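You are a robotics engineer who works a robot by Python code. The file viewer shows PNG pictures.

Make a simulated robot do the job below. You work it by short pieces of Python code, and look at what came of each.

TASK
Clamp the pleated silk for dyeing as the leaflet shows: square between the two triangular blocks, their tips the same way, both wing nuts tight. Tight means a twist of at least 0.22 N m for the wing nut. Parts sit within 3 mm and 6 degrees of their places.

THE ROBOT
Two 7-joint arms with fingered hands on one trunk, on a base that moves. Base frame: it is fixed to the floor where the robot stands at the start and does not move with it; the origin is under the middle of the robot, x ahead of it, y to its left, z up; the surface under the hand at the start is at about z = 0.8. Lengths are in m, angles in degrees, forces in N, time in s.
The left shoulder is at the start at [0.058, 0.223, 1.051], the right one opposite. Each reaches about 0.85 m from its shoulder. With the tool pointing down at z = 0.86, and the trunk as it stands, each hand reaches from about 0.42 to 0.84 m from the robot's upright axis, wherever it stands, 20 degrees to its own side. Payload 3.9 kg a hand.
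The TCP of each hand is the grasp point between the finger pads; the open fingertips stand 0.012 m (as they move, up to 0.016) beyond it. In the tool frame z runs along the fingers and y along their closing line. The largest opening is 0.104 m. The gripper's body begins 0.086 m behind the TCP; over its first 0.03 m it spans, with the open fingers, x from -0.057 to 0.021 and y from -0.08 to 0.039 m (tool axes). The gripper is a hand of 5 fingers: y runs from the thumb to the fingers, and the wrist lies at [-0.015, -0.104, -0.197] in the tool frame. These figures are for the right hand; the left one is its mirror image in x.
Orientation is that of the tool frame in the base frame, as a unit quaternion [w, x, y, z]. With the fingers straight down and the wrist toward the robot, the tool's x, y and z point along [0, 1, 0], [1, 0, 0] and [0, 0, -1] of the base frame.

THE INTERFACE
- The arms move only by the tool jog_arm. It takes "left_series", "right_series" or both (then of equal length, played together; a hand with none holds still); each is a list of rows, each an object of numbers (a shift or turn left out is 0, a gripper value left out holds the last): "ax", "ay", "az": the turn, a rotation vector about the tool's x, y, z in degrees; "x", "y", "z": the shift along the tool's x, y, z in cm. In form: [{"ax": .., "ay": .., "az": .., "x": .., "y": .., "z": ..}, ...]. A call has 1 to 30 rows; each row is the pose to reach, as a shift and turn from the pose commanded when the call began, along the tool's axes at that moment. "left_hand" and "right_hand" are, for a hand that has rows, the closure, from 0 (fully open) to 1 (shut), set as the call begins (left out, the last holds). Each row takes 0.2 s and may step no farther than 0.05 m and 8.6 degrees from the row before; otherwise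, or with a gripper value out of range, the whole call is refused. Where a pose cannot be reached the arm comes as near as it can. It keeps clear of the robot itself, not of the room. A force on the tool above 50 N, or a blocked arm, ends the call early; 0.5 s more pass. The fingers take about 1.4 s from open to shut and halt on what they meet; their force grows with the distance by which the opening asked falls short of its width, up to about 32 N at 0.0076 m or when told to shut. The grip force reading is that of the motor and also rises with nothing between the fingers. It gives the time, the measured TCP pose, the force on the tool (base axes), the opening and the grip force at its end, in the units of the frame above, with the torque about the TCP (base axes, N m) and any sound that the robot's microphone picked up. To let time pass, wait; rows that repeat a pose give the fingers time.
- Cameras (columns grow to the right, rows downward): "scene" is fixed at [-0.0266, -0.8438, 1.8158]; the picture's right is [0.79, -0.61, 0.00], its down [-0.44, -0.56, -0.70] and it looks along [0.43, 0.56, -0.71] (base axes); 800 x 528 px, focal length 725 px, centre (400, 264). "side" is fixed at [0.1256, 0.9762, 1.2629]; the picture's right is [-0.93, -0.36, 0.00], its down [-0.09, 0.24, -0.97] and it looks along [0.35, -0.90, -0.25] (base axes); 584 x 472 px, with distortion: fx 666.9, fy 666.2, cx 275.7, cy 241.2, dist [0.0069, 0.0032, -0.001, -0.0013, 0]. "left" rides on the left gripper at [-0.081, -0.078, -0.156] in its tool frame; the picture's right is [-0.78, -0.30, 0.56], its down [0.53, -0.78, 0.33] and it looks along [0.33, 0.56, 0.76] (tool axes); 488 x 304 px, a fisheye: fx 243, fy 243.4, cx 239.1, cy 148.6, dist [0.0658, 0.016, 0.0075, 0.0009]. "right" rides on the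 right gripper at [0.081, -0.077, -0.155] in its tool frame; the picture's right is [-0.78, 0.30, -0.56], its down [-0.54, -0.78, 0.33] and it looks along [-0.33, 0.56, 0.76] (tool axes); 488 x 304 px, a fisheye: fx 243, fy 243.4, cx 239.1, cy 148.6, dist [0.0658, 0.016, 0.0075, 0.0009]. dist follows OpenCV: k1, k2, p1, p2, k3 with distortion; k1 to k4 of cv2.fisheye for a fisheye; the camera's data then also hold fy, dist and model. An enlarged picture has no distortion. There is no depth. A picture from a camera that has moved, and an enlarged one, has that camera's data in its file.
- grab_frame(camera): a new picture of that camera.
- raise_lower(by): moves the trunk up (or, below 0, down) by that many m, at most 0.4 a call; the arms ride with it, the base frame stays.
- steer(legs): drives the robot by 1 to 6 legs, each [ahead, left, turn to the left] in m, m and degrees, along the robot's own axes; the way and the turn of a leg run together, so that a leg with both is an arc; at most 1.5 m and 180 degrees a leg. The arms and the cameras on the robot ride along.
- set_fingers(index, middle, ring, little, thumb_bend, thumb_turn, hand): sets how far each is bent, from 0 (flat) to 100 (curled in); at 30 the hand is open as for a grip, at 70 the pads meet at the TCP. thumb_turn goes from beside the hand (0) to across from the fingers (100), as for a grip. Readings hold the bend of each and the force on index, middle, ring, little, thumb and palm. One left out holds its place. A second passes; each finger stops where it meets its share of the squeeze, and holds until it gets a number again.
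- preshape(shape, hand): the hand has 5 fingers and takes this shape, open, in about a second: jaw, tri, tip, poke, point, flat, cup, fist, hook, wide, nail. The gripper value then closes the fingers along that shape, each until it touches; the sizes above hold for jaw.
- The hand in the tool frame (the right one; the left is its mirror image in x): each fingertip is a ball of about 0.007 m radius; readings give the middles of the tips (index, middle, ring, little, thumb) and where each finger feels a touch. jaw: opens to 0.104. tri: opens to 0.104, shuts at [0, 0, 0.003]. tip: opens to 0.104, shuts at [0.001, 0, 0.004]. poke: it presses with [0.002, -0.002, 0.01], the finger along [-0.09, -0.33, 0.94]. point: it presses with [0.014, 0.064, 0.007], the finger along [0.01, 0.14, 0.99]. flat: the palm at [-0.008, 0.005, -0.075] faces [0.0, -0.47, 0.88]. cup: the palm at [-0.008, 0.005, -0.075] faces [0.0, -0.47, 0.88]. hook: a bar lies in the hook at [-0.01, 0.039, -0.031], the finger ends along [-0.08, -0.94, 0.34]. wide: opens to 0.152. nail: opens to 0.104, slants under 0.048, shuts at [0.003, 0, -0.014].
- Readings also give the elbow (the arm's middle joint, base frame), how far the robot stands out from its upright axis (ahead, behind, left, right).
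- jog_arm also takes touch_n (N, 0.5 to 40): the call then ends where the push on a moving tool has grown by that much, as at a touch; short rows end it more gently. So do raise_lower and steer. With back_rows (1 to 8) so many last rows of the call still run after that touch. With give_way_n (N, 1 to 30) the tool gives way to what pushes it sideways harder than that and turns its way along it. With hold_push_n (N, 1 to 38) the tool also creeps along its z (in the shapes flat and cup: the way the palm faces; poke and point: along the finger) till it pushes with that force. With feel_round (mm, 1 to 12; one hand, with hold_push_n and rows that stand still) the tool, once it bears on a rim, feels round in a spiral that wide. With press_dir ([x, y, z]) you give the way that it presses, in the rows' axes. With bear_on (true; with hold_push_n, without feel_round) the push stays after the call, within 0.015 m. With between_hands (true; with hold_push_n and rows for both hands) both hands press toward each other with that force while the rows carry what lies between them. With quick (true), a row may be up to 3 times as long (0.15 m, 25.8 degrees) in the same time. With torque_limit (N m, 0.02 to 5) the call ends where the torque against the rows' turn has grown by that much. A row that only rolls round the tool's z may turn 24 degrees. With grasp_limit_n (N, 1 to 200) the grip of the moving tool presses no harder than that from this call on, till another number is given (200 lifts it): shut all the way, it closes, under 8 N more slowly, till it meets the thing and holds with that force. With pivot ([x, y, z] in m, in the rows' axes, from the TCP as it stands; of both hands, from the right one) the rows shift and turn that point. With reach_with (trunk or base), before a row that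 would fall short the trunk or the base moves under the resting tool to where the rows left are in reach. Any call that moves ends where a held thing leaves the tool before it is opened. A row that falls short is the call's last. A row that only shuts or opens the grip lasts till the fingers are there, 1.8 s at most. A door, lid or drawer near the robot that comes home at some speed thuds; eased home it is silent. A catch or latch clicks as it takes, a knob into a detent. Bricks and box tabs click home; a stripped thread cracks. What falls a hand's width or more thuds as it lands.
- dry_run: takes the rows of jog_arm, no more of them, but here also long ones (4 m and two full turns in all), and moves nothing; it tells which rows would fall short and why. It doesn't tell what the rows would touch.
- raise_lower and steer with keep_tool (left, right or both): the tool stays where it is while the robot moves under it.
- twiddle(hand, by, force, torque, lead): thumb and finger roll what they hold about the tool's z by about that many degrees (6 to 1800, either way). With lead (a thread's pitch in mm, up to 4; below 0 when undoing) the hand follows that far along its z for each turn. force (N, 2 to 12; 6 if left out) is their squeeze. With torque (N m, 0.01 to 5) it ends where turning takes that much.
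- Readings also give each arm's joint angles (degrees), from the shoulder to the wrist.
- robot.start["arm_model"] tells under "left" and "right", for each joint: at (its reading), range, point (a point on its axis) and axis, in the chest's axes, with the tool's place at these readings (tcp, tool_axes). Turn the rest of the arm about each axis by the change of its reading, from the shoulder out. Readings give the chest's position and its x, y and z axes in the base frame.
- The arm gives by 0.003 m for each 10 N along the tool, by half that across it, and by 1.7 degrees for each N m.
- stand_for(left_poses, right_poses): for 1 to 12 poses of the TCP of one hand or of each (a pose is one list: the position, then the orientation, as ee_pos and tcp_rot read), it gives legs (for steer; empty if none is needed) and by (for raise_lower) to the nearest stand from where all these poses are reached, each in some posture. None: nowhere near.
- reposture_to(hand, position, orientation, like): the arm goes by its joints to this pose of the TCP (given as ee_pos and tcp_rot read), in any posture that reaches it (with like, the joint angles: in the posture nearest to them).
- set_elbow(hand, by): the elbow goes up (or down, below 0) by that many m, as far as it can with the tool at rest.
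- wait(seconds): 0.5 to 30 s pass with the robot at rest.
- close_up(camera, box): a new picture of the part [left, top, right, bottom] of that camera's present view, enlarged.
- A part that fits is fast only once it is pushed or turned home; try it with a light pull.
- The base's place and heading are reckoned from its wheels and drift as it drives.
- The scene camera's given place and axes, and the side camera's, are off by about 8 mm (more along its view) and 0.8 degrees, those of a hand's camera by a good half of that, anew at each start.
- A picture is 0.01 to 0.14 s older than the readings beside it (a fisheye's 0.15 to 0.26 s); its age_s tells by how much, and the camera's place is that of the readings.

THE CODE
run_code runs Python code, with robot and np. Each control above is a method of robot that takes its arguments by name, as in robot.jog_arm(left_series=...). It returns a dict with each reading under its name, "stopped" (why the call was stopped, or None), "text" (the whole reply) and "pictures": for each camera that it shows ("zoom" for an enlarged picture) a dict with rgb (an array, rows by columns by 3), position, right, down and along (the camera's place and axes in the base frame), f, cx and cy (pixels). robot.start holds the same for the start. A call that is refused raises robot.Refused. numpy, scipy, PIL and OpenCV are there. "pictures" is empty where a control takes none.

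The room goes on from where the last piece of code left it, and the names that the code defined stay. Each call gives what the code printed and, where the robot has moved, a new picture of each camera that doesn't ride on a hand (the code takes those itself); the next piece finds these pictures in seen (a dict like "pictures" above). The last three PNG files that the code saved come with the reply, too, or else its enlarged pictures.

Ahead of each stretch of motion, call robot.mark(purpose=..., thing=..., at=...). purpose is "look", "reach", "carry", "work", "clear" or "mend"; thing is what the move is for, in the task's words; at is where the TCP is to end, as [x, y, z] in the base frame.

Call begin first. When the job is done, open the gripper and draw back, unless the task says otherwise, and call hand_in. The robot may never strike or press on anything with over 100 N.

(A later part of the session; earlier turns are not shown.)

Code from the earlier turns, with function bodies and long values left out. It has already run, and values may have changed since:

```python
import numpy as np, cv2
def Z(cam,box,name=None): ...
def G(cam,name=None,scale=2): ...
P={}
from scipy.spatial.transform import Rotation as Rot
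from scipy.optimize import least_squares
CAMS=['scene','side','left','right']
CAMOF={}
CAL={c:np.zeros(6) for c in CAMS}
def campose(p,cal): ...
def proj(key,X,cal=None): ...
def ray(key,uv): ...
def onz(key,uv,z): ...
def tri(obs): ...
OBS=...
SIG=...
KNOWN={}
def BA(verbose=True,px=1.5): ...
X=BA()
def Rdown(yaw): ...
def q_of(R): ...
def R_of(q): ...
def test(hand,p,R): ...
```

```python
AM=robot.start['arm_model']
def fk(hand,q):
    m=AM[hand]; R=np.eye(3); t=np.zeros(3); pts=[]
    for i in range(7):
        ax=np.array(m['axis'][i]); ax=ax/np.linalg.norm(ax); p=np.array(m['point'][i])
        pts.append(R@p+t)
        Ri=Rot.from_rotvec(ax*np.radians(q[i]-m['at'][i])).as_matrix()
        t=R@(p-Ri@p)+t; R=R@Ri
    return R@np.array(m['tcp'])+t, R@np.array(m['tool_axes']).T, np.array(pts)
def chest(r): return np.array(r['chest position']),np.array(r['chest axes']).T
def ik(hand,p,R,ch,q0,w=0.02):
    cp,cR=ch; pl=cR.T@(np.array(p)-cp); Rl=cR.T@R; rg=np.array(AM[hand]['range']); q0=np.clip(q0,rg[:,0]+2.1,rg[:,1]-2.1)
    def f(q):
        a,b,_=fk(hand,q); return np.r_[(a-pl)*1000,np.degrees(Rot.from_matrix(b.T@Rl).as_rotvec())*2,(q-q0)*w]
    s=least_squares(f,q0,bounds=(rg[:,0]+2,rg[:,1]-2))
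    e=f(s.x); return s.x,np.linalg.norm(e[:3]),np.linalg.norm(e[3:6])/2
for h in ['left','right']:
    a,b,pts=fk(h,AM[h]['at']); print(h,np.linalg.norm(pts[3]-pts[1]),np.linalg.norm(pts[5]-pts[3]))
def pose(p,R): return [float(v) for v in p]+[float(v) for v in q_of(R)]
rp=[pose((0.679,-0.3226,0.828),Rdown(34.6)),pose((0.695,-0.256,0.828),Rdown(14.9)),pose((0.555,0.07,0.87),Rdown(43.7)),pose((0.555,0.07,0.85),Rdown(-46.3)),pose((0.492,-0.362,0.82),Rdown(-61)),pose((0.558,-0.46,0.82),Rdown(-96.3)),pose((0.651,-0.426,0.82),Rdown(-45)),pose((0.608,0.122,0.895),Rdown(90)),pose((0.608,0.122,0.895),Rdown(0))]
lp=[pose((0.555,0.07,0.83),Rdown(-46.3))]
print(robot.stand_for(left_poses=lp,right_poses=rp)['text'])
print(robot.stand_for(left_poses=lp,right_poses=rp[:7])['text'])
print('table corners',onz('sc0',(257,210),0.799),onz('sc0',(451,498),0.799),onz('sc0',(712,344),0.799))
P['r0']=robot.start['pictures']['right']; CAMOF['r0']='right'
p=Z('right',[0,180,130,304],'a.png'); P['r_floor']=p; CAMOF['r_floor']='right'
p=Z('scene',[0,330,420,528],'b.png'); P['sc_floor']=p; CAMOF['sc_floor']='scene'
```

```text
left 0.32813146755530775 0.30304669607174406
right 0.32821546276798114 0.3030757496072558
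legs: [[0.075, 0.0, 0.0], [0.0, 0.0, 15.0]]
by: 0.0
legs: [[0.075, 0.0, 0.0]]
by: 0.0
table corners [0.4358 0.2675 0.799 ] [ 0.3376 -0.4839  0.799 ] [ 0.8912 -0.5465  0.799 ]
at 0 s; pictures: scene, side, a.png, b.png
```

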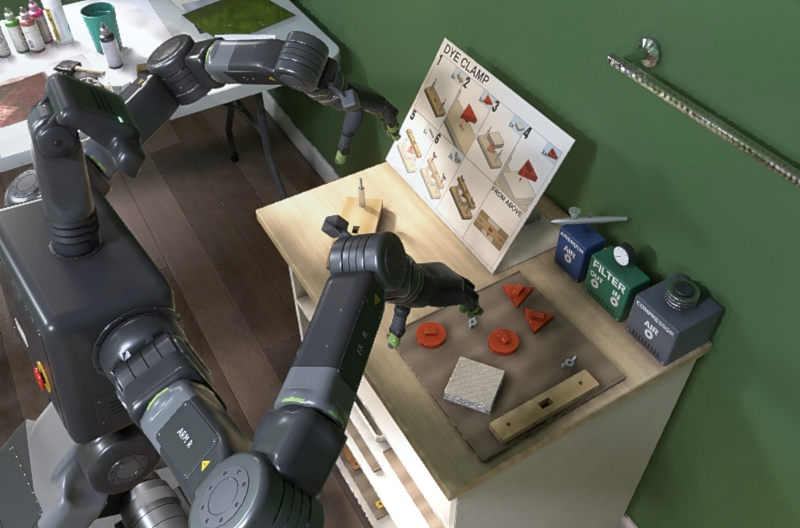

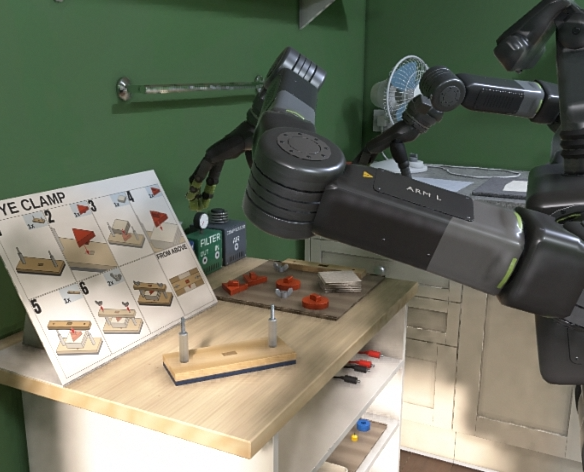

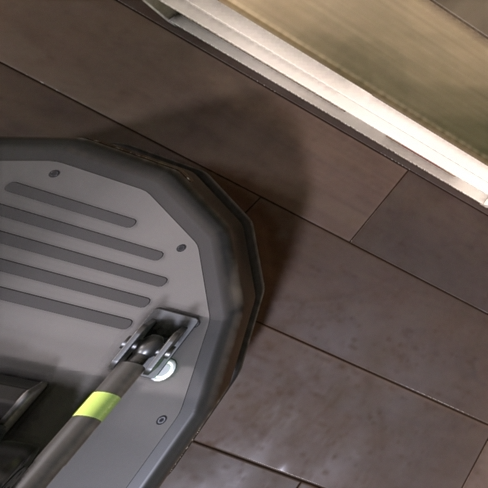

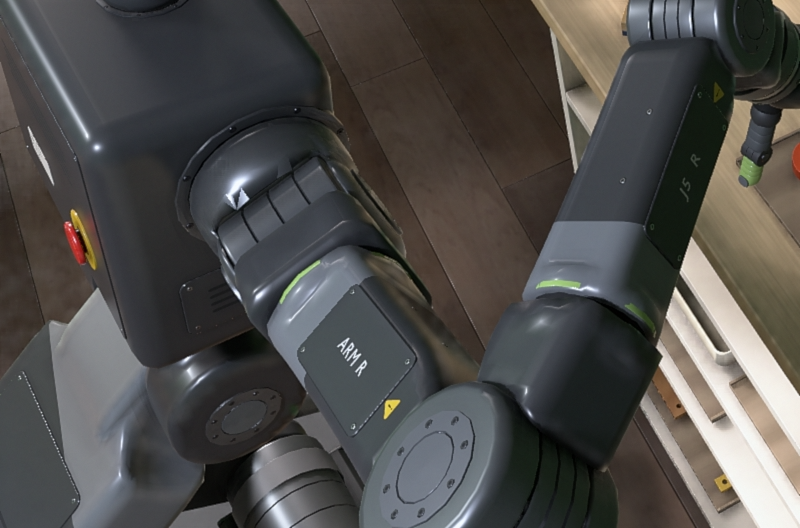

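```python
for uv in [(60,139),(125,148),(200,167),(248,212),(264,290),(242,365),(190,445)]:
    print(uv,onz('r_floor',uv,0.05),onz('r_floor',uv,0.25))
for uv in [(150,20),(488,210)]: print('cab',onz('r_floor',uv,0.0))
ch0=chest(robot.start)
def chest_at(dx,dy,dyaw,dz=0):
    Rz=Rot.from_euler('z',dyaw,degrees=True).as_matrix()
    return Rz@ch0[0]+np.array([dx,dy,dz]),Rz@ch0[1]
def wrist_dist(hand,p,R,ch):
    s=1 if hand=='right' else -1
    w=np.array(p)+R@np.array([-0.015*s,-0.104,-0.197])
    sh=ch[0]+ch[1]@np.array(AM[hand]['point'][1]); return np.linalg.norm(w-sh)
# max wrist distance
for h in ['right']:
    q=np.array(AM[h]['at']); 
    for e in [2,5,10,20,30,45]:
        q[3]=e; _,_,pts=fk(h,q); print(e,np.linalg.norm(pts[5]-pts[1]))
T=[('B','right',(0.679,-0.3226,0.828),34.6),('A','right',(0.695,-0.256,0.828),14.9),('A','right',(0.695,-0.256,0.828),-75),('c','right',(0.555,0.07,0.87),43.7),('c','right',(0.555,0.07,0.85),-46.3),('c','right',(0.555,0.07,0.85),133.7),('bar','right',(0.558,-0.46,0.82),-96.3),('bar','right',(0.558,-0.46,0.82),83.7),('N2','right',(0.651,-0.426,0.82),-45),('PL','right',(0.608,0.122,0.895),-30),('PL','right',(0.608,0.122,0.895),30),('PL','right',(0.608,0.122,0.895),120),('PR','right',(0.5,0.018,0.895),-60),('PR','right',(0.5,0.018,0.895),120),('PL','left',(0.608,0.122,0.895),-100),('PL','left',(0.608,0.122,0.895),80)]
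for t in T: print(t[0],t[1],t[3],[round(wrist_dist(t[1],t[2],Rdown(t[3]),chest_at(*s)),3) for s in [(0,0,0),(0.075,0,0),(0.1,0,0),(0.1,0,8),(0.12,0.02,0)]])
```

```text
(60, 139) [0.2406 0.1297 0.05  ] [0.2545 0.0619 0.25  ]
(125, 148) [0.2561 0.0624 0.05  ] [0.2672 0.0064 0.25  ]
(200, 167) [ 0.2652 -0.0314  0.05  ] [ 0.2747 -0.071   0.25  ]
(248, 212) [ 0.2307 -0.1277  0.05  ] [ 0.2463 -0.1504  0.25  ]
(264, 290) [ 0.1442 -0.2171  0.05  ] [ 0.1749 -0.2241  0.25  ]
(242, 365) [ 0.0549 -0.254   0.05  ] [ 0.1013 -0.2546  0.25  ]
(190, 445) [-0.0363 -0.2578  0.05  ] [ 0.026  -0.2578  0.25  ]
cab [0.4319 0.1884 0.    ]
cab [ 0.3586 -0.4794  0.    ]
2 0.6306218364004283
5 0.631166273947667
10 0.6311138789322925
20 0.6274131245530641
30 0.6189451543771277
45 0.5974562208664819
B right 34.6 [np.float64(0.571), np.float64(0.5), np.float64(0.476), np.float64(0.452), np.float64(0.465)]
A right 14.9 [np.float64(0.546), np.float64(0.472), np.float64(0.447), np.float64(0.419), np.float64(0.431)]
A right -75 [np.float64(0.599), np.float64(0.525), np.float64(0.5), np.float64(0.469), np.float64(0.478)]
c right 43.7 [np.float64(0.481), np.float64(0.414), np.float64(0.393), np.float64(0.362), np.float64(0.366)]
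c right -46.3 [np.float64(0.547), np.float64(0.493), np.float64(0.476), np.float64(0.448), np.float64(0.448)]
c right 133.7 [np.float64(0.623), np.float64(0.554), np.float64(0.531), np.float64(0.499), np.float64(0.504)]
bar right -96.3 [np.float64(0.515), np.float64(0.443), np.float64(0.419), np.float64(0.394), np.float64(0.407)]
bar right 83.7 [np.float64(0.609), np.float64(0.549), np.float64(0.53), np.float64(0.514), np.float64(0.528)]
N2 right -45 [np.float64(0.529), np.float64(0.457), np.float64(0.433), np.float64(0.408), np.float64(0.422)]
PL right -30 [np.float64(0.595), np.float64(0.54), np.float64(0.523), np.float64(0.495), np.float64(0.494)]
PL right 30 [np.float64(0.546), np.float64(0.484), np.float64(0.463), np.float64(0.433), np.float64(0.436)]
PL right 120 [np.float64(0.67), np.float64(0.601), np.float64(0.579), np.float64(0.547), np.float64(0.552)]
PR right -60 [np.float64(0.498), np.float64(0.444), np.float64(0.428), np.float64(0.4), np.float64(0.4)]
PR right 120 [np.float64(0.532), np.float64(0.462), np.float64(0.438), np.float64(0.406), np.float64(0.413)]
PL left -100 [np.float64(0.584), np.float64(0.509), np.float64(0.484), np.float64(0.516), np.float64(0.465)]
PL left 80 [np.float64(0.556), np.float64(0.487), np.float64(0.465), np.float64(0.496), np.float64(0.456)]
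at 0 s; pictures: none, as the robot has not moved
```

```python
LAST=robot.start
def cur(hand,r=None):
    r=r or LAST; return np.array(r[hand+'_ee_pos']),R_of(r[hand+'_tcp_rot'])
def row(p0,R0,p,R):
    d=R0.T@(np.array(p)-p0)*100; a=np.degrees(Rot.from_matrix(R0.T@R).as_rotvec())
    return dict(x=float(d[0]),y=float(d[1]),z=float(d[2]),ax=float(a[0]),ay=float(a[1]),az=float(a[2]))
def dry(hand,poses):
    p0,R0=cur(hand)
    r=robot.dry_run(**{hand+'_series':[row(p0,R0,p,R) for p,R in poses]}); return r['text']
for t in T[:9]:
    p=np.array(t[2]); print(t,dry(t[1],[(p+[0,0,0.1],Rdown(t[3])),(p,Rdown(t[3]))]))
    q,e1,e2=ik(t[1],p,Rdown(t[3]),ch0,np.array(AM[t[1]]['at'])); print('   ',q.round(0),round(e1,1),round(e2,1))
```

```text
('B', 'right', (0.679, -0.3226, 0.828), 34.6) every row is in reach
right fingertips at the last pose, as now bent (base frame): [[0.723, -0.285, 0.826], [0.733, -0.298, 0.825], [0.743, -0.312, 0.829], [0.75, -0.326, 0.848], [0.63, -0.356, 0.827]]
    [ 74.  36. -37.  58.  69. -75. -29.] 0.0 0.0
('A', 'right', (0.695, -0.256, 0.828), 14.9) every row is in reach
right fingertips at the last pose, as now bent (base frame): [[0.749, -0.235, 0.826], [0.754, -0.251, 0.825], [0.759, -0.268, 0.829], [0.761, -0.283, 0.848], [0.637, -0.271, 0.827]]
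    [ 74.  32. -43.  68.  52. -72.   6.] 0.0 0.0
('A', 'right', (0.695, -0.256, 0.828), -75) right hand would fall short: row 1, 2 (row 1: joint 1, 2 at its end (1 is at the shoulder); short by 0.068 m and 16.0 degrees; another posture of the arm reaches the last pose; with reach_with the robot looks for a place from which the rows are in reach)
right fingertips at the last pose, as now bent (base frame): [[0.715, -0.31, 0.826], [0.699, -0.316, 0.825], [0.683, -0.32, 0.829], [0.668, -0.322, 0.848], [0.679, -0.199, 0.827]]
    [  86.   12.  -56.   44.   20. -104.   92.] 0.0 0.0
('c', 'right', (0.555, 0.07, 0.87), 43.7) right hand would fall short: row 1, 2 (row 1: joint 2 at its end (1 is at the shoulder); short by 0.118 m and 12.0 degrees; the last pose is in reach with the trunk moved by 0.05 m; with reach_with the robot looks for a place from which the rows are in reach)
right fingertips at the last pose, as now bent (base frame): [[0.592, 0.114, 0.868], [0.604, 0.103, 0.867], [0.616, 0.091, 0.871], [0.625, 0.078, 0.89], [0.512, 0.029, 0.869]]
    [-64. 145.  66. 109.  56. -20.  59.] 60.1 22.7
('c', 'right', (0.555, 0.07, 0.85), -46.3) right hand would fall short: row 1, 2 (row 1: joint 2 at its end (1 is at the shoulder); short by 0.211 m and 22.0 degrees; another posture of the arm reaches the last pose; with reach_with the robot looks for a place from which the rows are in reach)
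right fingertips at the last pose, as now bent (base frame): [[0.599, 0.032, 0.848], [0.587, 0.02, 0.847], [0.575, 0.008, 0.851], [0.563, -0.001, 0.87], [0.514, 0.113, 0.849]]
    [-64. 145.  68. 113.  60. -46. 132.] 85.4 48.5
('c', 'right', (0.555, 0.07, 0.85), 133.7) right hand would fall short: row 1, 2 (row 1: joint 1, 2 at its end (1 is at the shoulder); short by 0.136 m and 40.0 degrees; no clear posture reaches the last pose from here; it does with the base 0.071 m ahead and 0.071 to the left; it does with the tool turned by [21.0, -22.0, 0.0] degrees about the base axes; with reach_with the robot looks for a place from which the rows are in reach)
right fingertips at the last pose, as now bent (base frame): [[0.51, 0.108, 0.848], [0.521, 0.12, 0.847], [0.534, 0.132, 0.851], [0.546, 0.141, 0.87], [0.595, 0.027, 0.849]]
    [-64. 145.  64. 101. 146. -25. -99.] 79.2 40.3
('bar', 'right', (0.558, -0.46, 0.82), -96.3) every row is in reach
right fingertips at the last pose, as now bent (base frame): [[0.557, -0.518, 0.818], [0.54, -0.518, 0.817], [0.523, -0.516, 0.821], [0.508, -0.512, 0.84], [0.564, -0.401, 0.819]]
    [  82.   51.  -68.   78.   43. -113.  112.] 0.0 0.0
('bar', 'right', (0.558, -0.46, 0.82), 83.7) every row is in reach
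right fingertips at the last pose, as now bent (base frame): [[0.558, -0.402, 0.818], [0.575, -0.403, 0.817], [0.592, -0.404, 0.821], [0.606, -0.408, 0.84], [0.551, -0.519, 0.819]]
    [  77.   45.  -29.   38.   82. -107.  -95.] 0.1 0.1
('N2', 'right', (0.651, -0.426, 0.82), -45) every row is in reach
right fingertips at the last pose, as now bent (base frame): [[0.696, -0.463, 0.819], [0.684, -0.476, 0.818], [0.672, -0.488, 0.822], [0.66, -0.497, 0.841], [0.609, -0.384, 0.819]]
    [ 69.  42. -41.  74.  27. -89.  57.] 0.0 0.0
at 0 s; pictures: scene, side
```

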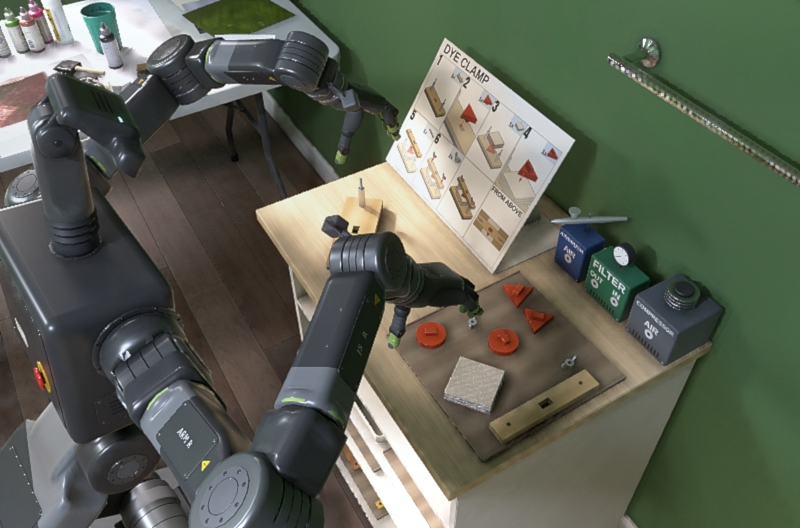

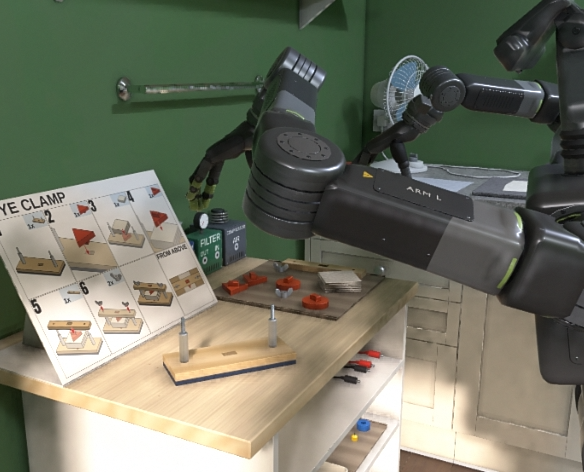

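```python
RG=np.array(AM['right']['range'])
def arm_sols(hand,p,R,ch,n=36):
    # scan by elbow swivel: solve with several seeds, keep best margin
    s=1 if hand=='right' else -1
    best=None
    for q1,q2,q3 in [(80,25,-45),(110,10,-75),(60,20,-25),(130,15,-100)]:
      for q5,q7 in [(60,0),(20,90),(100,-90)]:
        q0=np.array([q1,q2,q3,70,q5,-70,q7],float)
        if hand=='left': q0=q0*np.array([1,1,1,1,-1,-1,1])
        q,e1,e2=ik(hand,p,R,ch,q0)
        if e1<0.5 and e2<0.3:
            m=np.minimum(q-RG[:,0],RG[:,1]-q); m[3]=min(m[3],q[3]-12)
            if best is None or m.min()>best[0]: best=(m.min(),q)
    return best
import time
def ik_margin(hand,p,R,ch,q0):
    cp,cR=ch; pl=cR.T@(np.array(p)-cp); Rl=cR.T@R
    def f(q):
        a,b,pts=fk(hand,q); m=np.minimum(q-RG[:,0],RG[:,1]-q); m[3]-=10
        return np.r_[(a-pl)*1000,np.degrees(Rot.from_matrix(b.T@Rl).as_rotvec())*2,0.05*np.maximum(0,30-m),(q-q0)*0.002]
    s=least_squares(f,np.clip(q0,RG[:,0]+1.1,RG[:,1]-1.1),bounds=(RG[:,0]+1,RG[:,1]-1),max_nfev=40)
    e=f(s.x); m=np.minimum(s.x-RG[:,0],RG[:,1]-s.x); m[3]-=10
    return s.x,np.linalg.norm(e[:6]),m.min()
def seedq(hand,yaw,p):
    if hand=='right':
        nat=np.degrees(np.arctan2(p[1]+0.223,p[0]-0.1))+25; d=yaw-nat
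        return np.array([90,15,-55,75,55+d*0.3,-75,-d*0.9])
    nat=np.degrees(np.arctan2(p[1]-0.223,p[0]-0.1))-25; d=yaw-nat
    return np.array([90,15,-55,75,-55+d*0.3,75,-d*0.9])
t0=time.time()
stands=[(0,0,0),(0.075,0,0),(0.07,0.05,0),(0.07,0,12),(0.07,0.06,8)]
TT=T[:9]+[('silk','right',(0.492,-0.362,0.82),-61)]+[('PL','right',(0.608,0.122,0.895),y) for y in (-60,-30,90,120,150)]+[('PR','right',(0.5,0.018,0.895),y) for y in (-60,-30,120,150)]+[('c','left',(0.555,0.07,0.83),-46.3)]+[('PL','left',(0.608,0.122,0.895),y) for y in (-130,-100,50,80)]
for t in TT:
    out=[]
    for s in stands:
        q,e,m=ik_margin(t[1],t[2],Rdown(t[3]),chest_at(*s),seedq(t[1],t[3],t[2])); out.append('%5.0f'%m if e<1 else '   --')
    print('%-5s %-6s %6.0f'%(t[0],t[1],t[3]),*out,q.round(0))
print(time.time()-t0)
```

```text
B     right      35    40    44    39    42    47 [ 55.  68. -32.  81.  87. -68. -25.]
A     right      15    44    42    45    34    41 [ 55.  61. -32.  93.  62. -71.  12.]
A     right     -75    25    22    23    21    21 [ 113.   46. -115.   84.   69.  -94.  120.]
c     right      44    34    29    24    19    16 [ 76.  35. -58. 118.  57. -85.  36.]
c     right     -46    12    12    20    24    26 [ 127.    6. -121.  103.   90.  -89.  143.]
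c     right     134    14    29    30    30    30 [ 92.  28. -79.  81. 118. -85. -73.]
bar   right     -96    21    16    14     9    15 [ 117.   80. -116.   98.   60. -100.  120.]
bar   right      84    24    29    24    31    23 [  94.   80.  -90.   55.  129.  -92. -102.]
N2    right     -45    30    29    31    31    37 [ 63.  78. -52.  94.  48. -78.  70.]
silk  right     -61    20     4     7    -3     3 [ 29.  98. -31. 131.  53. -89. 111.]
PL    right     -60    --    --     6    13    18 [ 126.   -5. -121.   74.  101.  -96.  137.]
PL    right     -30     5     9    18    23    27 [ 125.    5. -114.   90.   83.  -88.  120.]
PL    right      90    16    28    30    32    30 [ 80.  20. -51.  84.  84. -85. -27.]
PL    right     120    --    18    26    30    30 [ 96.  18. -75.  66. 114. -85. -64.]
PL    right     150    --    --    --    18    17 [ 107.    6.  -99.   45.  138.  -98. -101.]
PR    right     -60    16    15    22    15    17 [ 141.    9. -124.  114.  106.  -88.  155.]
PR    right     -30    27    23    16    14     8 [ 137.   20. -118.  126.   86.  -86.  137.]
PR    right     120    30    30    30    30    30 [ 86.  42. -64. 104. 113. -85. -49.]
PR    right     150    19    29    27    30    29 [109.  36. -96.  94. 135. -86. -86.]
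c     left      -46    --    --    --     1    -- [ 140.   -1. -146.  102.  -29.    4.  171.]
PL    left     -130     4    27    28    18    23 [ 111.    2. -110.   44.  -31.   92.   79.]
PL    left     -100    30    30    32    30    30 [ 93.  15. -69.  66. -73.  85. 123.]
PL    left       50    28    27    27    27    22 [ 126.   -1. -115.   84.  -92.   88.  -58.]
PL    left       80    17    20    18    17    12 [ 125.  -11. -121.   66.  -76.   99.  -42.]
11.347582578659058
at 0 s; pictures: none, as the robot has not moved
```

```python
stands=[(0.06,0,0),(0.06,0,10),(0.07,0,12),(0.06,0.03,10),(0.07,-0.02,16)]
TT=[('B','right',(0.679,-0.3226,0.828),34.6),('A','right',(0.695,-0.256,0.828),104.9),('silk','right',(0.492,-0.362,0.82),119),('silk','right',(0.492,-0.362,0.92),119),('silk','right',(0.492,-0.362,0.82),-61),('bar','right',(0.558,-0.46,0.82),83.7),('c','right',(0.555,0.07,0.84),133.7),('c','right',(0.555,0.07,0.95),133.7),('c','right',(0.555,0.07,0.87),43.7)]+[('PL','right',(0.608,0.122,0.895),y) for y in (-45,0,45,90,135)]+[('PR','right',(0.5,0.018,0.895),y) for y in (-45,0,45,90,135,150)]
for t in TT:
    out=[]
    for s in stands:
        q,e,m=ik_margin(t[1],t[2],Rdown(t[3]),chest_at(*s),seedq(t[1],t[3],t[2])); out.append('%5.0f'%m if e<1 else '   --')
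        if s==stands[1]: qq=q
    print('%-5s %-6s %6.0f'%(t[0],t[1],t[3]),*out,qq.round(0))
ch=chest_at(0.06,0,10)
q,e,m=ik_margin('left',(0.555,0.07,0.83),Rdown(-46.3),ch,np.array([90,20,-50,90,-70,80,-60.])); print(q.round(0),e,m)
# handover
def Rax(y,z):
    y=np.array(y,float); z=np.array(z,float); z/=np.linalg.norm(z); y=y-z*(y@z); y/=np.linalg.norm(y); return np.c_[np.cross(y,z),y,z]
for hp in [(0.58,-0.05,1.0),(0.6,0.0,1.0),(0.6,0.0,1.05)]:
  for pitch in [0,30,60]:
    a=np.radians(10); f=np.array([np.cos(a),np.sin(a),0]); l=np.array([-np.sin(a),np.cos(a),0])
    yv=f*np.cos(np.radians(pitch))-np.array([0,0,1])*np.sin(np.radians(pitch))
    qr,er,mr=ik_margin('right',hp,Rax(yv,l),ch,np.array([60,40,-30,90,0,-30,0.]))
    ql,el,ml=ik_margin('left',hp,Rax(yv,-l),ch,np.array([60,40,-30,90,0,30,-60.]))
    print(hp,pitch,qr.round(0),round(er,1),round(mr),ql.round(0),round(el,1),round(ml))
```

```text
B     right      35    41    46    42    48    38 [ 53.  65. -31.  88.  80. -68. -15.]
A     right     105     1    26    27    22    29 [100.  45. -98.  45. 133. -89. -98.]
silk  right     119    27    24    23    21    29 [ 111.   84. -108.   92.  127.  -91. -103.]
silk  right     119    18    12    10     9    21 [ 136.   83. -119.   91.  132. -103.  -95.]
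silk  right     -61     7    -0    -3     2    -7 [ 119.   86. -118.  134.   53. -101.  118.]
bar   right      84    28    29    31    26    32 [ 83.  84. -78.  70. 127. -86. -92.]
c     right     134    28    30    30    30    30 [ 90.  20. -76.  74. 114. -85. -71.]
c     right     134    26    30    30    30    30 [110.  20. -89.  71. 133. -85. -72.]
c     right      44    32    22    19    19    17 [ 79.  27. -62. 112.  54. -85.  40.]
PL    right     -45     2    15    17    20    19 [ 124.   -8. -118.   70.   94.  -93.  125.]
PL    right       0    21    30    30    30    30 [111.  11. -97.  91.  65. -85.  92.]
PL    right      45    30    30    30    30    30 [ 81.  15. -58.  93.  53. -85.  30.]
PL    right      90    27    32    32    31    32 [ 82.  13. -52.  76.  80. -83. -26.]
PL    right     135    --    26    29    27    30 [106.   4. -95.  43. 135. -89. -86.]
PR    right     -45    20    23    20    18    20 [ 138.    6. -120.  111.  100.  -88.  147.]
PR    right       0    16     8     5     4     5 [ 125.   26. -106.  126.   70.  -85.  112.]
PR    right      45    16     7     3     4     2 [ 85.  39. -64. 127.  62. -85.  47.]
PR    right      90    30    21    17    19    15 [ 75.  36. -51. 113.  87. -83. -11.]
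PR    right     135    30    30    30    30    30 [ 95.  33. -76.  94. 120. -85. -63.]
PR    right     150    27    30    30    30    30 [107.  29. -93.  88. 133. -85. -82.]
[ 115.   25. -114.  103.  -97.   36. -152.] 0.06121757304882787 20.09222802500784
(0.58, -0.05, 1.0) 0 [ 29.  33.   0. 117.  88. -52.  57.] 0.0 17 [  42.    3.  -35.  112. -148.   45.  -92.] 0.0 16
(0.58, -0.05, 1.0) 30 [ 39.  26.   5. 117.  78. -81.  91.] 0.0 17 [  74.   22.  -63.  112. -139.   47.  -35.] 0.0 22
(0.58, -0.05, 1.0) 60 [ 51.  41. -12. 109.  93. -84. 118.] 0.0 25 [  89.   24.  -71.  105. -107.   49.  -24.] 0.0 29
(0.6, 0.0, 1.0) 0 [ 36.  31. -11. 113.  82. -46.  61.] 0.0 21 [  47.   13.  -35.  110. -138.   40.  -92.] 0.0 24
(0.6, 0.0, 1.0) 30 [ 44.  24.  -5. 113.  73. -75.  93.] 0.0 21 [  76.   30.  -63.  110. -129.   41.  -42.] 0.0 24
(0.6, 0.0, 1.0) 60 [ 56.  33. -17. 105.  86. -84. 120.] 0.0 29 [ 89.  30. -71. 102. -97.  47. -35.] 0.0 32
(0.6, 0.0, 1.05) 0 [ 43.  30.  -9. 114.  78. -52.  69.] 0.0 20 [  56.   16.  -38.  111. -139.   42.  -81.] 0.0 23
(0.6, 0.0, 1.05) 30 [ 52.  26.  -7. 113.  74. -78.  99.] 0.0 21 [  82.   29.  -61.  110. -123.   45.  -42.] 0.0 24
(0.6, 0.0, 1.05) 60 [ 65.  35. -20. 103.  90. -85. 124.] 0.0 30 [ 96.  29. -70. 101. -91.  50. -34.] 0.0 33
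at 0 s; pictures: none, as the robot has not moved
```

```python
def show(r,hands=('left','right')):
    global LAST
    LAST=r
    print('t',r['clock'],'stopped',r['stopped'])
    for h in hands:
        p,R=cur(h,r); yaw=np.degrees(np.arctan2(R[1,1],R[0,1]))
        print(h,p,'z',R[:,2].round(3),'yaw %.1f'%yaw,'F',r[h+'_force'],'T',r[h+'_ft_torque'],'gap',r[h+'_finger_gap'],'gf',r[h+'_grasp_force'],r[h+'_finger forces'])
        print('    q',r[h+'_joint angles'],'tips',r[h+'_fingertips'])
robot.mark(purpose='reach',thing='triangular block',at=[0.505,-0.283,1.03])
r=robot.steer(legs=[[0.06,0,8]]); show(r); print(r['robot x, y, heading'],r['chest position']); print(r['text'][:300])
def ZZ(key,cam,box,name=None):
    P[key]=Z(cam,box,name); CAMOF[key]=cam; return P[key]
def GG(key,cam,name=None):
    P[key]=G(cam,name); CAMOF[key]=cam; return P[key]
GG('l1','left','a.png'); GG('r1','right','b.png')
```

```text
t 1.7 stopped None
left [0.6111 0.0962 1.0535] z [-0.002  0.001 -1.   ] yaw 7.5 F [0.2, 0.7, -0.5] T [0.0, -0.02, 0.0] gap 0.1038 gf 0.1 [0.0, 0.0, 0.0, 0.1, 0.0, 0.0]
    q [116.2, 17.6, -75.7, 87.8, -109.8, 96.7, -113.5] tips [[-0.0064, 0.0578, 0.0032], [0.0108, 0.0592, 0.0045], [0.0279, 0.0588, 0.0002], [0.0421, 0.0576, -0.0185], [0.0002, -0.0594, 0.0018]]
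right [ 0.503  -0.2852  1.0305] z [-0.002  0.001 -1.   ] yaw 7.7 F [0.4, 0.5, 0.7] T [-0.01, 0.01, -0.01] gap 0.1036 gf 0.1 [0.0, 0.0, 0.0, 0.0, 0.0, 0.1]
    q [23.3, 112.7, 11.7, 125.2, 100.4, -67.6, 40.1] tips [[0.0061, 0.0578, 0.0031], [-0.011, 0.0583, 0.0043], [-0.0287, 0.0594, -0.0001], [-0.043, 0.0572, -0.0192], [0.0006, -0.0588, 0.002]]
[0.0604, 0.006, 7.6] [0.0791, 0.0049, 1.0564]
clock: 1.7
left_ee_pos: [0.6111, 0.0962, 1.0535]
left_tcp_rot: [-0.001, 0.659, 0.752, 0.0]
left_force: [0.2, 0.7, -0.5]
left_ft_torque: [0.0, -0.02, 0.0]
left_finger_gap: 0.1038
left_grasp_force: 0.1
left_shape: jaw
left_bend: [30.0, 30.0, 30.0, 30.0, 30.0, 97.0]
left_finger forces: [0.0, 0.0, 0.0,
at 2 s; pictures: scene, side, a.png, b.png
```

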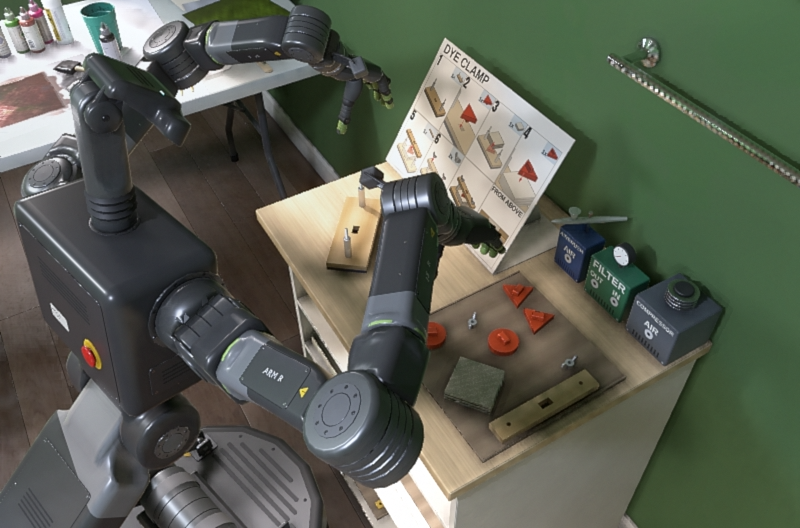

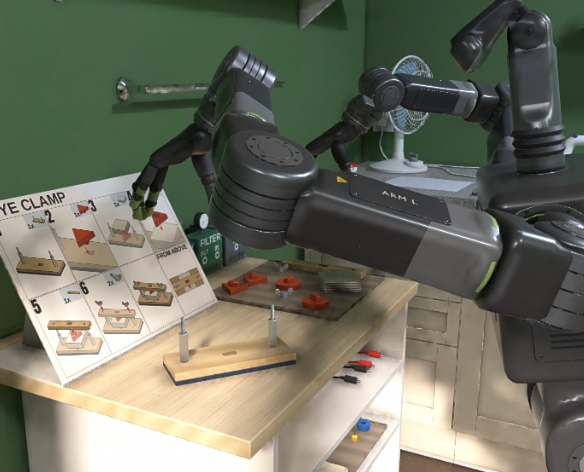

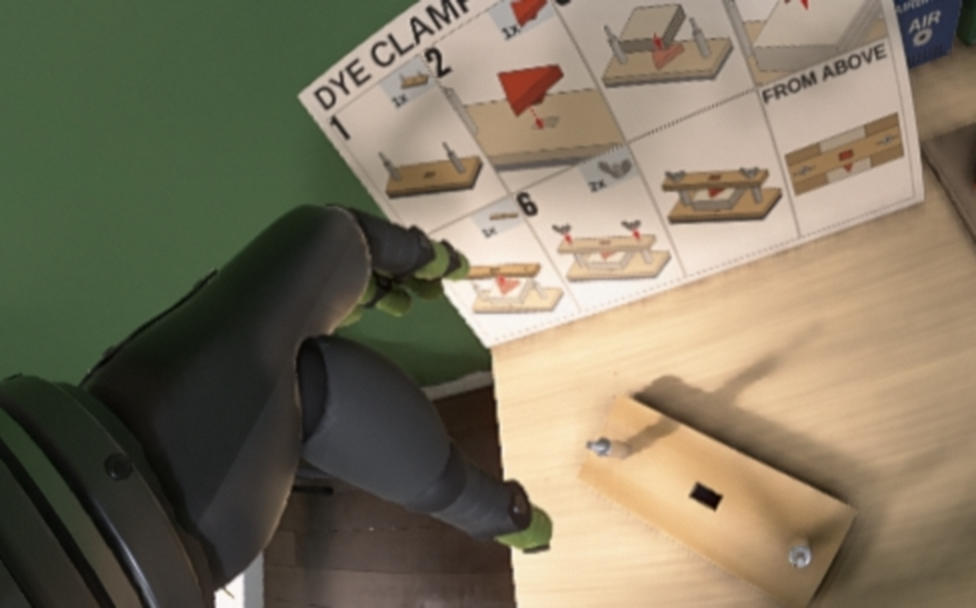

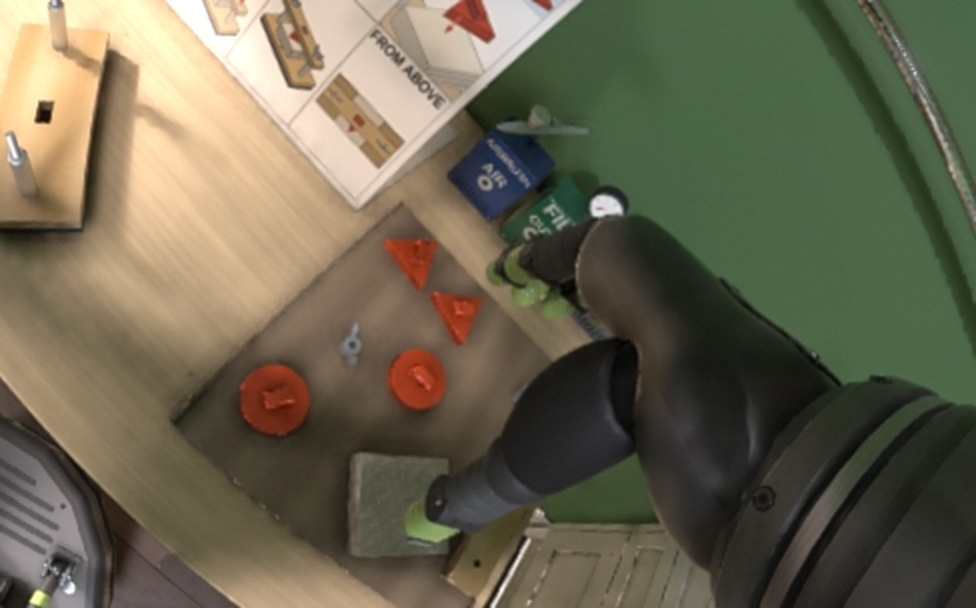

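```python
def ZAT(key,cam,X,half,name=None,calkey=None):
    # zoom about a 3D point
    GG('_tmp',cam); uv=proj('_tmp',np.array(X))[0]; h,w=P['_tmp']['rgb'].shape[:2]
    box=[int(max(0,uv[0]-half)),int(max(0,uv[1]-half)),int(min(w,uv[0]+half)),int(min(h,uv[1]+half))]
    return ZZ(key,cam,box,name)
ZZ('l1_base','left',[280,185,440,304],'a.png')
ZZ('r1_mat','right',[160,105,250,195],'b.png')
ZZ('r1_base','right',[0,0,75,125],'c.png')
for k in ['l1_base','r1_mat','r1_base']:
    print(k,{n:proj(k,X[n])[0].round(0).tolist() for n in X if np.all(np.abs(proj(k,X[n])[0]-244)<244)})
```

```text
l1_base {'C1': [62.0, 88.0], 'C2': [18.0, 180.0], 'C3': [333.0, 397.0], 'C4': [395.0, 258.0], 'C3b': [331.0, 387.0], 'C4b': [389.0, 254.0], 'H1': [156.0, 192.0], 'H2': [148.0, 210.0], 'H3': [184.0, 232.0], 'H4': [192.0, 213.0], 'PL': [31.0, 143.0], 'PR': [311.0, 317.0]}
r1_mat {'A1': [185.0, 70.0], 'A2': [317.0, 76.0], 'A3': [279.0, 194.0], 'B1': [310.0, 210.0], 'B2': [435.0, 227.0], 'B3': [385.0, 340.0], 'A1b': [173.0, 84.0], 'A3b': [265.0, 206.0], 'B3b': [371.0, 351.0], 'N1': [89.0, 347.0]}
r1_base {'C1': [325.0, 122.0], 'C2': [104.0, 58.0], 'C3': [44.0, 412.0], 'C4': [312.0, 431.0], 'C3b': [67.0, 434.0], 'C4b': [321.0, 448.0], 'H1': [227.0, 227.0], 'H2': [188.0, 219.0], 'H3': [184.0, 258.0], 'H4': [225.0, 265.0], 'PR': [121.0, 265.0]}
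at 2 s; pictures: a.png, b.png, c.png
```

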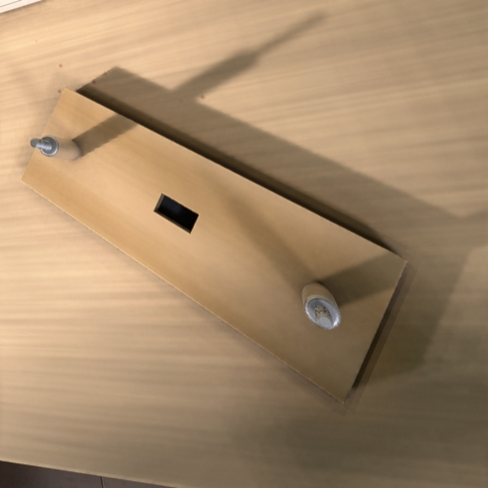

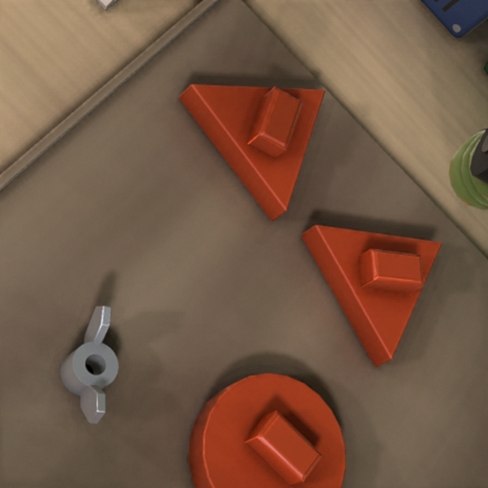

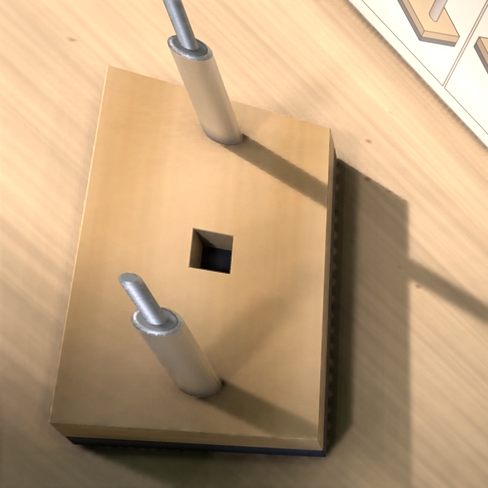

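```python
ZZ('sc1_base','scene',[300,175,410,280],'a.png')
ZZ('sc1_nut1','scene',[440,295,520,360],'b.png')
ZZ('sc1_nut2','scene',[535,335,615,400],'c.png')
k='sc1_base'
print(k,{n:proj(k,X[n])[0].round(0).tolist() for n in X if np.all(np.abs(proj(k,X[n])[0]-[400,264])<[400,264])})
```

```text
sc1_base {'C1': [541.0, 124.0], 'C2': [357.0, 108.0], 'C3': [254.0, 441.0], 'C4': [456.0, 462.0], 'C3b': [257.0, 475.0], 'C4b': [458.0, 495.0], 'H1': [424.0, 257.0], 'H2': [392.0, 254.0], 'H3': [381.0, 292.0], 'H4': [414.0, 296.0], 'PL': [429.0, 20.0], 'PR': [355.0, 269.0]}
at 2 s; pictures: a.png, b.png, c.png
```

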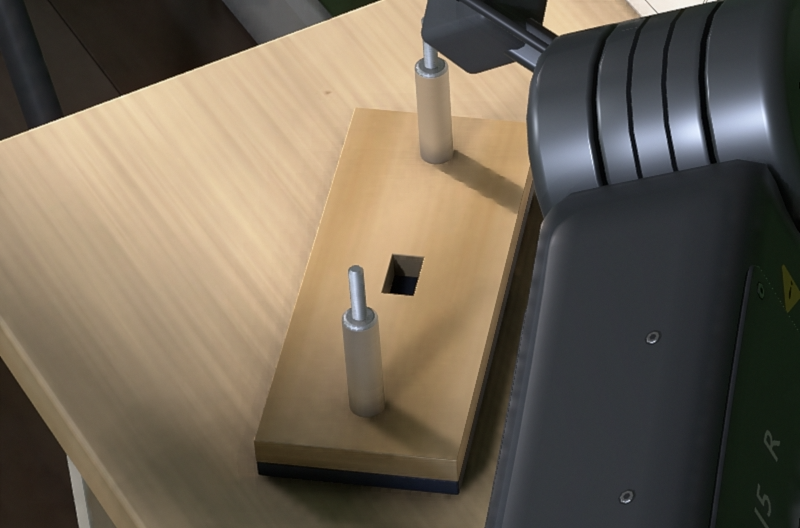

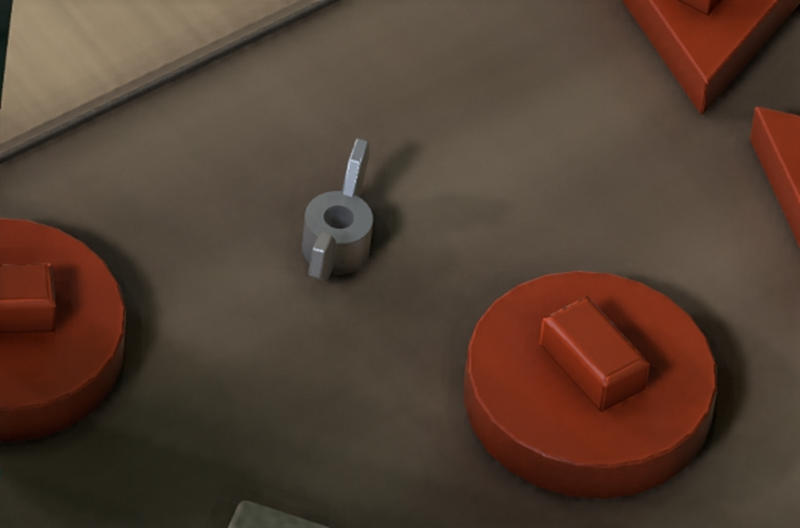

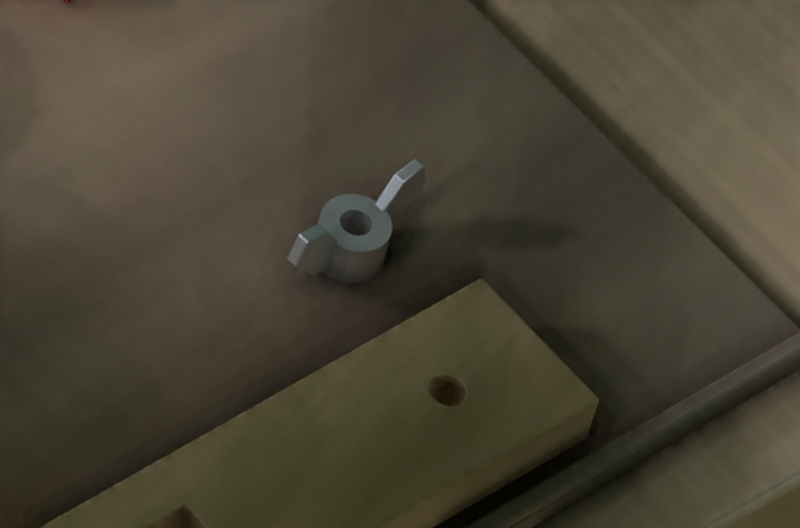

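```python
OLD=set(['l_base','l_mat','r_mat','r_silk','r_base','r0','r_floor'])
ODO=np.zeros(3); PN={}
def pid(key):
    p=P[key]; return (CAMOF[key],)+tuple(np.round(p['position'],4))
def campose2(key,cal=None,odo=None,pn=None):
    p=P[key]; c=CAMOF[key]; cal=CAL[c] if cal is None else cal; odo=ODO if odo is None else odo
    R,t=campose(p,cal)
    if c in('left','right'):
        pn=PN.get(pid(key),np.zeros(6)) if pn is None else pn
        tcp=t+R[:,2]*0.17
        dR=Rot.from_rotvec(pn[3:]).as_matrix(); t=tcp+dR@(t-tcp)+pn[:3]; R=dR@R
    if key in OLD or c in('scene','side'):
        Rz=Rot.from_rotvec([0,0,odo[2]]).as_matrix(); R=Rz@R; t=Rz@t+[odo[0],odo[1],0]
    return R,t
def proj_rt(p,R,t,X):
    Xc=(np.atleast_2d(X)-t)@R
    x=Xc[:,0]/Xc[:,2]; y=Xc[:,1]/Xc[:,2]
    if p.get('model')=='fisheye':
        r=np.hypot(Xc[:,0],Xc[:,1]); th=np.arctan2(r,Xc[:,2]); k=p['dist']
        td=th*(1+k[0]*th**2+k[1]*th**4+k[2]*th**6+k[3]*th**8)
        x=Xc[:,0]/r*td; y=Xc[:,1]/r*td
    elif 'dist' in p:
        k1,k2,p1,p2,k3=p['dist']; r2=x*x+y*y; f=1+k1*r2+k2*r2**2+k3*r2**3
        x,y=x*f+2*p1*x*y+p2*(r2+2*x*x), y*f+p1*(r2+2*y*y)+2*p2*x*y
    return np.c_[p['f']*x+p['cx'],p.get('fy',p['f'])*y+p['cy']]
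def proj(key,X): return proj_rt(P[key],*campose2(key),X)
def ray(key,uv):
    p=P[key]; R,t=campose2(key)
    d=R@np.array([(uv[0]-p['cx'])/p['f'],(uv[1]-p['cy'])/p['f'],1]); return t,d/np.linalg.norm(d)
def add(key,d):
    for n,uv in d.items(): OBS.setdefault(n,{})[key]=uv
FLAT=[['C1','C2','C3','C4','H1','H2','H3','H4'],['A1','A2','A3','B1','B2','B3'],['D1','D2','E1','E2','E3','E4','K1','K2','K3','K4']]
def BA(verbose=True,px=1.0,only=None):
    global ODO,X
    names=list(OBS); idx={n:i for i,n in enumerate(names)}
    keys=sorted({k for n in names for k in OBS[n]})
    pids=sorted({pid(k) for k in keys if CAMOF[k] in('left','right')})
    X0=np.array([X[n] if n in X else (KNOWN[n][0] if n in KNOWN else tri(OBS[n])) for n in names])
    byk={k:([idx[n] for n in names if k in OBS[n]],np.array([OBS[n][k] for n in names if k in OBS[n]],float)) for k in keys}
    o=27+6*len(pids)
    def res(v):
        cal={c:v[6*i:6*i+6] for i,c in enumerate(CAMS)}; odo=v[24:27]; pn={q:v[27+6*i:33+6*i] for i,q in enumerate(pids)}
        XX=v[o:].reshape(-1,3); out=[]
        for k in keys:
            R,t=campose2(k,cal[CAMOF[k]],odo,pn.get(pid(k)))
            e=((proj_rt(P[k],R,t,XX[byk[k][0]])-byk[k][1])/px).ravel()
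            out.append(np.sign(e)*np.sqrt(2*1.5**2*(np.sqrt(1+(e/1.5)**2)-1)))
        for n in KNOWN: out.append((XX[idx[n]]-KNOWN[n][0])/KNOWN[n][1])
        for c in CAMS: out.append(cal[c]/(np.array(SIG[c])/1.5))
        out.append(odo/np.array([.004,.004,np.radians(.5)]))
        for q in pids: out.append(pn[q]/np.array([.0005]*3+[np.radians(.1)]*3))
        for g in FLAT:
            z=XX[[idx[n] for n in g],2]; out.append((z-z.mean())/0.0003)
        return np.concatenate(out)
    v0=np.r_[np.concatenate([CAL[c] for c in CAMS]),ODO,np.concatenate([PN.get(q,np.zeros(6)) for q in pids]),X0.ravel()]
    s=least_squares(res,v0,x_scale=.001,max_nfev=25)
    for i,c in enumerate(CAMS): CAL[c]=s.x[6*i:6*i+6]
    ODO=s.x[24:27]
    for i,q in enumerate(pids): PN[q]=s.x[27+6*i:33+6*i]
    X=dict(zip(names,s.x[o:].reshape(-1,3)))
    sd=np.sqrt(np.diag(np.linalg.inv(s.jac.T@s.jac)))
    for i,c in enumerate(CAMS): print(c,(CAL[c][:3]*1000).round(1),np.degrees(CAL[c][3:]).round(2),'sd',(sd[6*i:6*i+3]*1000).round(1))
    print('odo',ODO[:2]*1000,np.degrees(ODO[2]),'cost',s.cost,len(s.fun)-len(s.x))
    if verbose:
        for q in pids: print(q[0],np.array(q[1:]),(PN[q][:3]*1000).round(1),np.degrees(PN[q][3:]).round(2))
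        for i,n in enumerate(names):
            if only is None or n in only: print(n,X[n],'sd',(sd[o+3*i:o+3+3*i]*1000).round(1),{k:round(float(np.linalg.norm(proj(k,X[n])[0]-uv)),1) for k,uv in OBS[n].items() if np.linalg.norm(proj(k,X[n])[0]-uv)>1.5})
    return X
del OBS['A1']['l_mat']; del OBS['B3']['r_mat']; del OBS['A3']['r_mat']; del OBS['B1']['l_mat']
add('l1_base',{'C1':(64,88),'C2':(21,180),'C3':(345,401),'C4':(406,260),'H1':(162,193),'H2':(154,211),'H3':(190,233),'H4':(199,215),'PL':(34,143),'PR':(322,313)})
add('r1_mat',{'A1':(192,84),'A2':(325,90),'A3':(287,209),'B1':(317,225),'B2':(441,242),'B3':(391,357),'A1b':(180,98),'A3b':(273,221),'B3b':(378,367),'N1':(95,365)})
add('r1_base',{'C1':(331,129),'C2':(108,66),'C3':(51,424),'C4':(319,441),'C3b':(74,444),'C4b':(327,457),'H1':(233,235),'H2':(193,228),'H3':(189,266),'H4':(230,274),'PR':(128,277)})
add('sc1_base',{'C2':(356,108),'C3':(255,441),'C4':(456,461),'C3b':(258,474),'C4b':(458,494),'H1':(424,257),'H2':(392,254),'H3':(381,293),'H4':(414,296),'PR':(356,269)})
add('sc1_nut1',{'N1':(338,216),'A3':(707,81),'B1':(756,107)})
add('sc1_nut2',{'N2':(355,221),'D2':(448,390),'E4':(482,278),'E3':(599,400)})
t0=time.time(); X=BA(); print(time.time()-t0)
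```

```text
scene [ 2.7 -1.3 -4.8] [-0.23 -0.49  0.3 ] sd [3.3 2.9 5.3]
side [-4.9  4.2  5.8] [0.32 0.16 0.08] sd [3.5 3.2 5.8]
left [ 2.8 -0.5  0.8] [-0.16 -0.44  0.03] sd [2.  1.9 2.4]
right [-1.2 -1.2 -7.3] [-0.06 -0.09 -0.13] sd [1.9 1.9 2.3]
odo [-1.851 -3.354] -0.1414627431131581 cost 74.08120844730512 239
left [ 0.4827 -0.0612  1.2074] [0.3 0.2 0.2] [ 0.1  -0.02  0.08]
left [0.546  0.0059 1.2098] [-0.2 -0.3 -0.3] [-0.05 -0.   -0.05]
right [ 0.3247 -0.2616  1.1867] [-0.3 -0.2  0.2] [ 0.01 -0.03  0.  ]
right [ 0.4157 -0.2148  1.1852] [ 0.3  0.3 -0.1] [-0.03  0.04  0.  ]
A1 [ 0.6849 -0.2304  0.8149] sd [2.6 2.3 3.1] {'sd_mat': 1.5}
A2 [ 0.7242 -0.2702  0.8144] sd [2.8 2.4 3.1] {'r_mat': 1.7}
A3 [ 0.67   -0.284   0.8148] sd [2.6 2.3 3.1] {'sc_tri': 1.6}
B1 [ 0.6734 -0.2966  0.8147] sd [2.6 2.4 3.1] {}
B2 [ 0.706  -0.3418  0.8146] sd [2.8 2.5 3.1] {}
B3 [ 0.6502 -0.3466  0.815 ] sd [2.6 2.5 3.1] {'sc_tri': 2.4, 'sd_mat': 1.5}
A1b [ 0.685  -0.2307  0.8035] sd [2.6 2.3 3.1] {'l_mat': 1.8}
A3b [ 0.6701 -0.2844  0.8034] sd [2.6 2.4 3.1] {'l_mat': 1.9}
B3b [ 0.65   -0.3477  0.804 ] sd [2.7 2.5 3.1] {'sd_mat': 2.3}
N1 [ 0.5788 -0.2619  0.8141] sd [2.4 2.2 3.1] {}
N2 [ 0.6484 -0.4319  0.8146] sd [2.8 2.7 3.2] {}
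C1 [0.6528 0.1049 0.8161] sd [2.5 2.4 3. ] {'l_base': 1.6, 'l1_base': 2.4}
C2 [0.5977 0.1623 0.8162] sd [2.4 2.5 3. ] {}
C3 [0.4536 0.0237 0.8161] sd [2.2 2.1 3. ] {'sd_base': 1.6}
C4 [ 0.5085 -0.0335  0.816 ] sd [2.2 2.1 3. ] {'sd_base': 1.9}
C3b [0.4538 0.0243 0.7968] sd [2.2 2.2 3.1] {}
C4b [ 0.5089 -0.0333  0.7973] sd [2.2 2.1 3.2] {}
H1 [0.566  0.0683 0.8163] sd [2.3 2.3 3. ] {}
H2 [0.5569 0.0777 0.8162] sd [2.3 2.3 3. ] {}
H3 [0.5403 0.0617 0.8163] sd [2.2 2.2 3. ] {}
H4 [0.5494 0.0521 0.8163] sd [2.3 2.2 3. ] {}
PL [0.6072 0.1167 0.8882] sd [2.3 2.3 2.8] {'l_base': 2.4, 'l1_base': 1.8}
PR [0.4992 0.0133 0.8882] sd [2.1 2.1 2.8] {'l1_base': 5.3}
S1 [ 0.5046 -0.3138  0.8256] sd [2.4 2.3 3. ] {'r_silk': 1.8, 'sd_silk': 1.7}
S2 [ 0.5427 -0.3828  0.8265] sd [2.5 2.5 3.1] {}
S3 [ 0.4748 -0.4206  0.8262] sd [2.5 2.6 3.1] {}
S4 [ 0.4365 -0.3519  0.8259] sd [2.3 2.4 3. ] {'sc_silk': 1.5, 'sd_silk': 1.6}
D1 [ 0.4812 -0.4573  0.8169] sd [2.5 2.7 3.1] {}
D2 [ 0.63   -0.4741  0.817 ] sd [2.8 2.8 3.2] {}
E1 [ 0.4585 -0.437   0.8169] sd [2.5 2.6 3.1] {}
E2 [ 0.4544 -0.4725  0.8168] sd [2.5 2.8 3.1] {}
E3 [ 0.6525 -0.4948  0.8169] sd [2.9 2.9 3.2] {}
E4 [ 0.6566 -0.4594  0.8171] sd [2.8 2.8 3.1] {}
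K1 [ 0.5448 -0.458   0.8171] sd [2.6 2.7 3.1] {}
K2 [ 0.5433 -0.4709  0.8169] sd [2.6 2.8 3.1] {}
K3 [ 0.5662 -0.4731  0.817 ] sd [2.7 2.8 3.1] {}
K4 [ 0.5674 -0.4606  0.817 ] sd [2.6 2.7 3.1] {}
3.7410266399383545
at 2 s; pictures: none, as the robot has not moved
```

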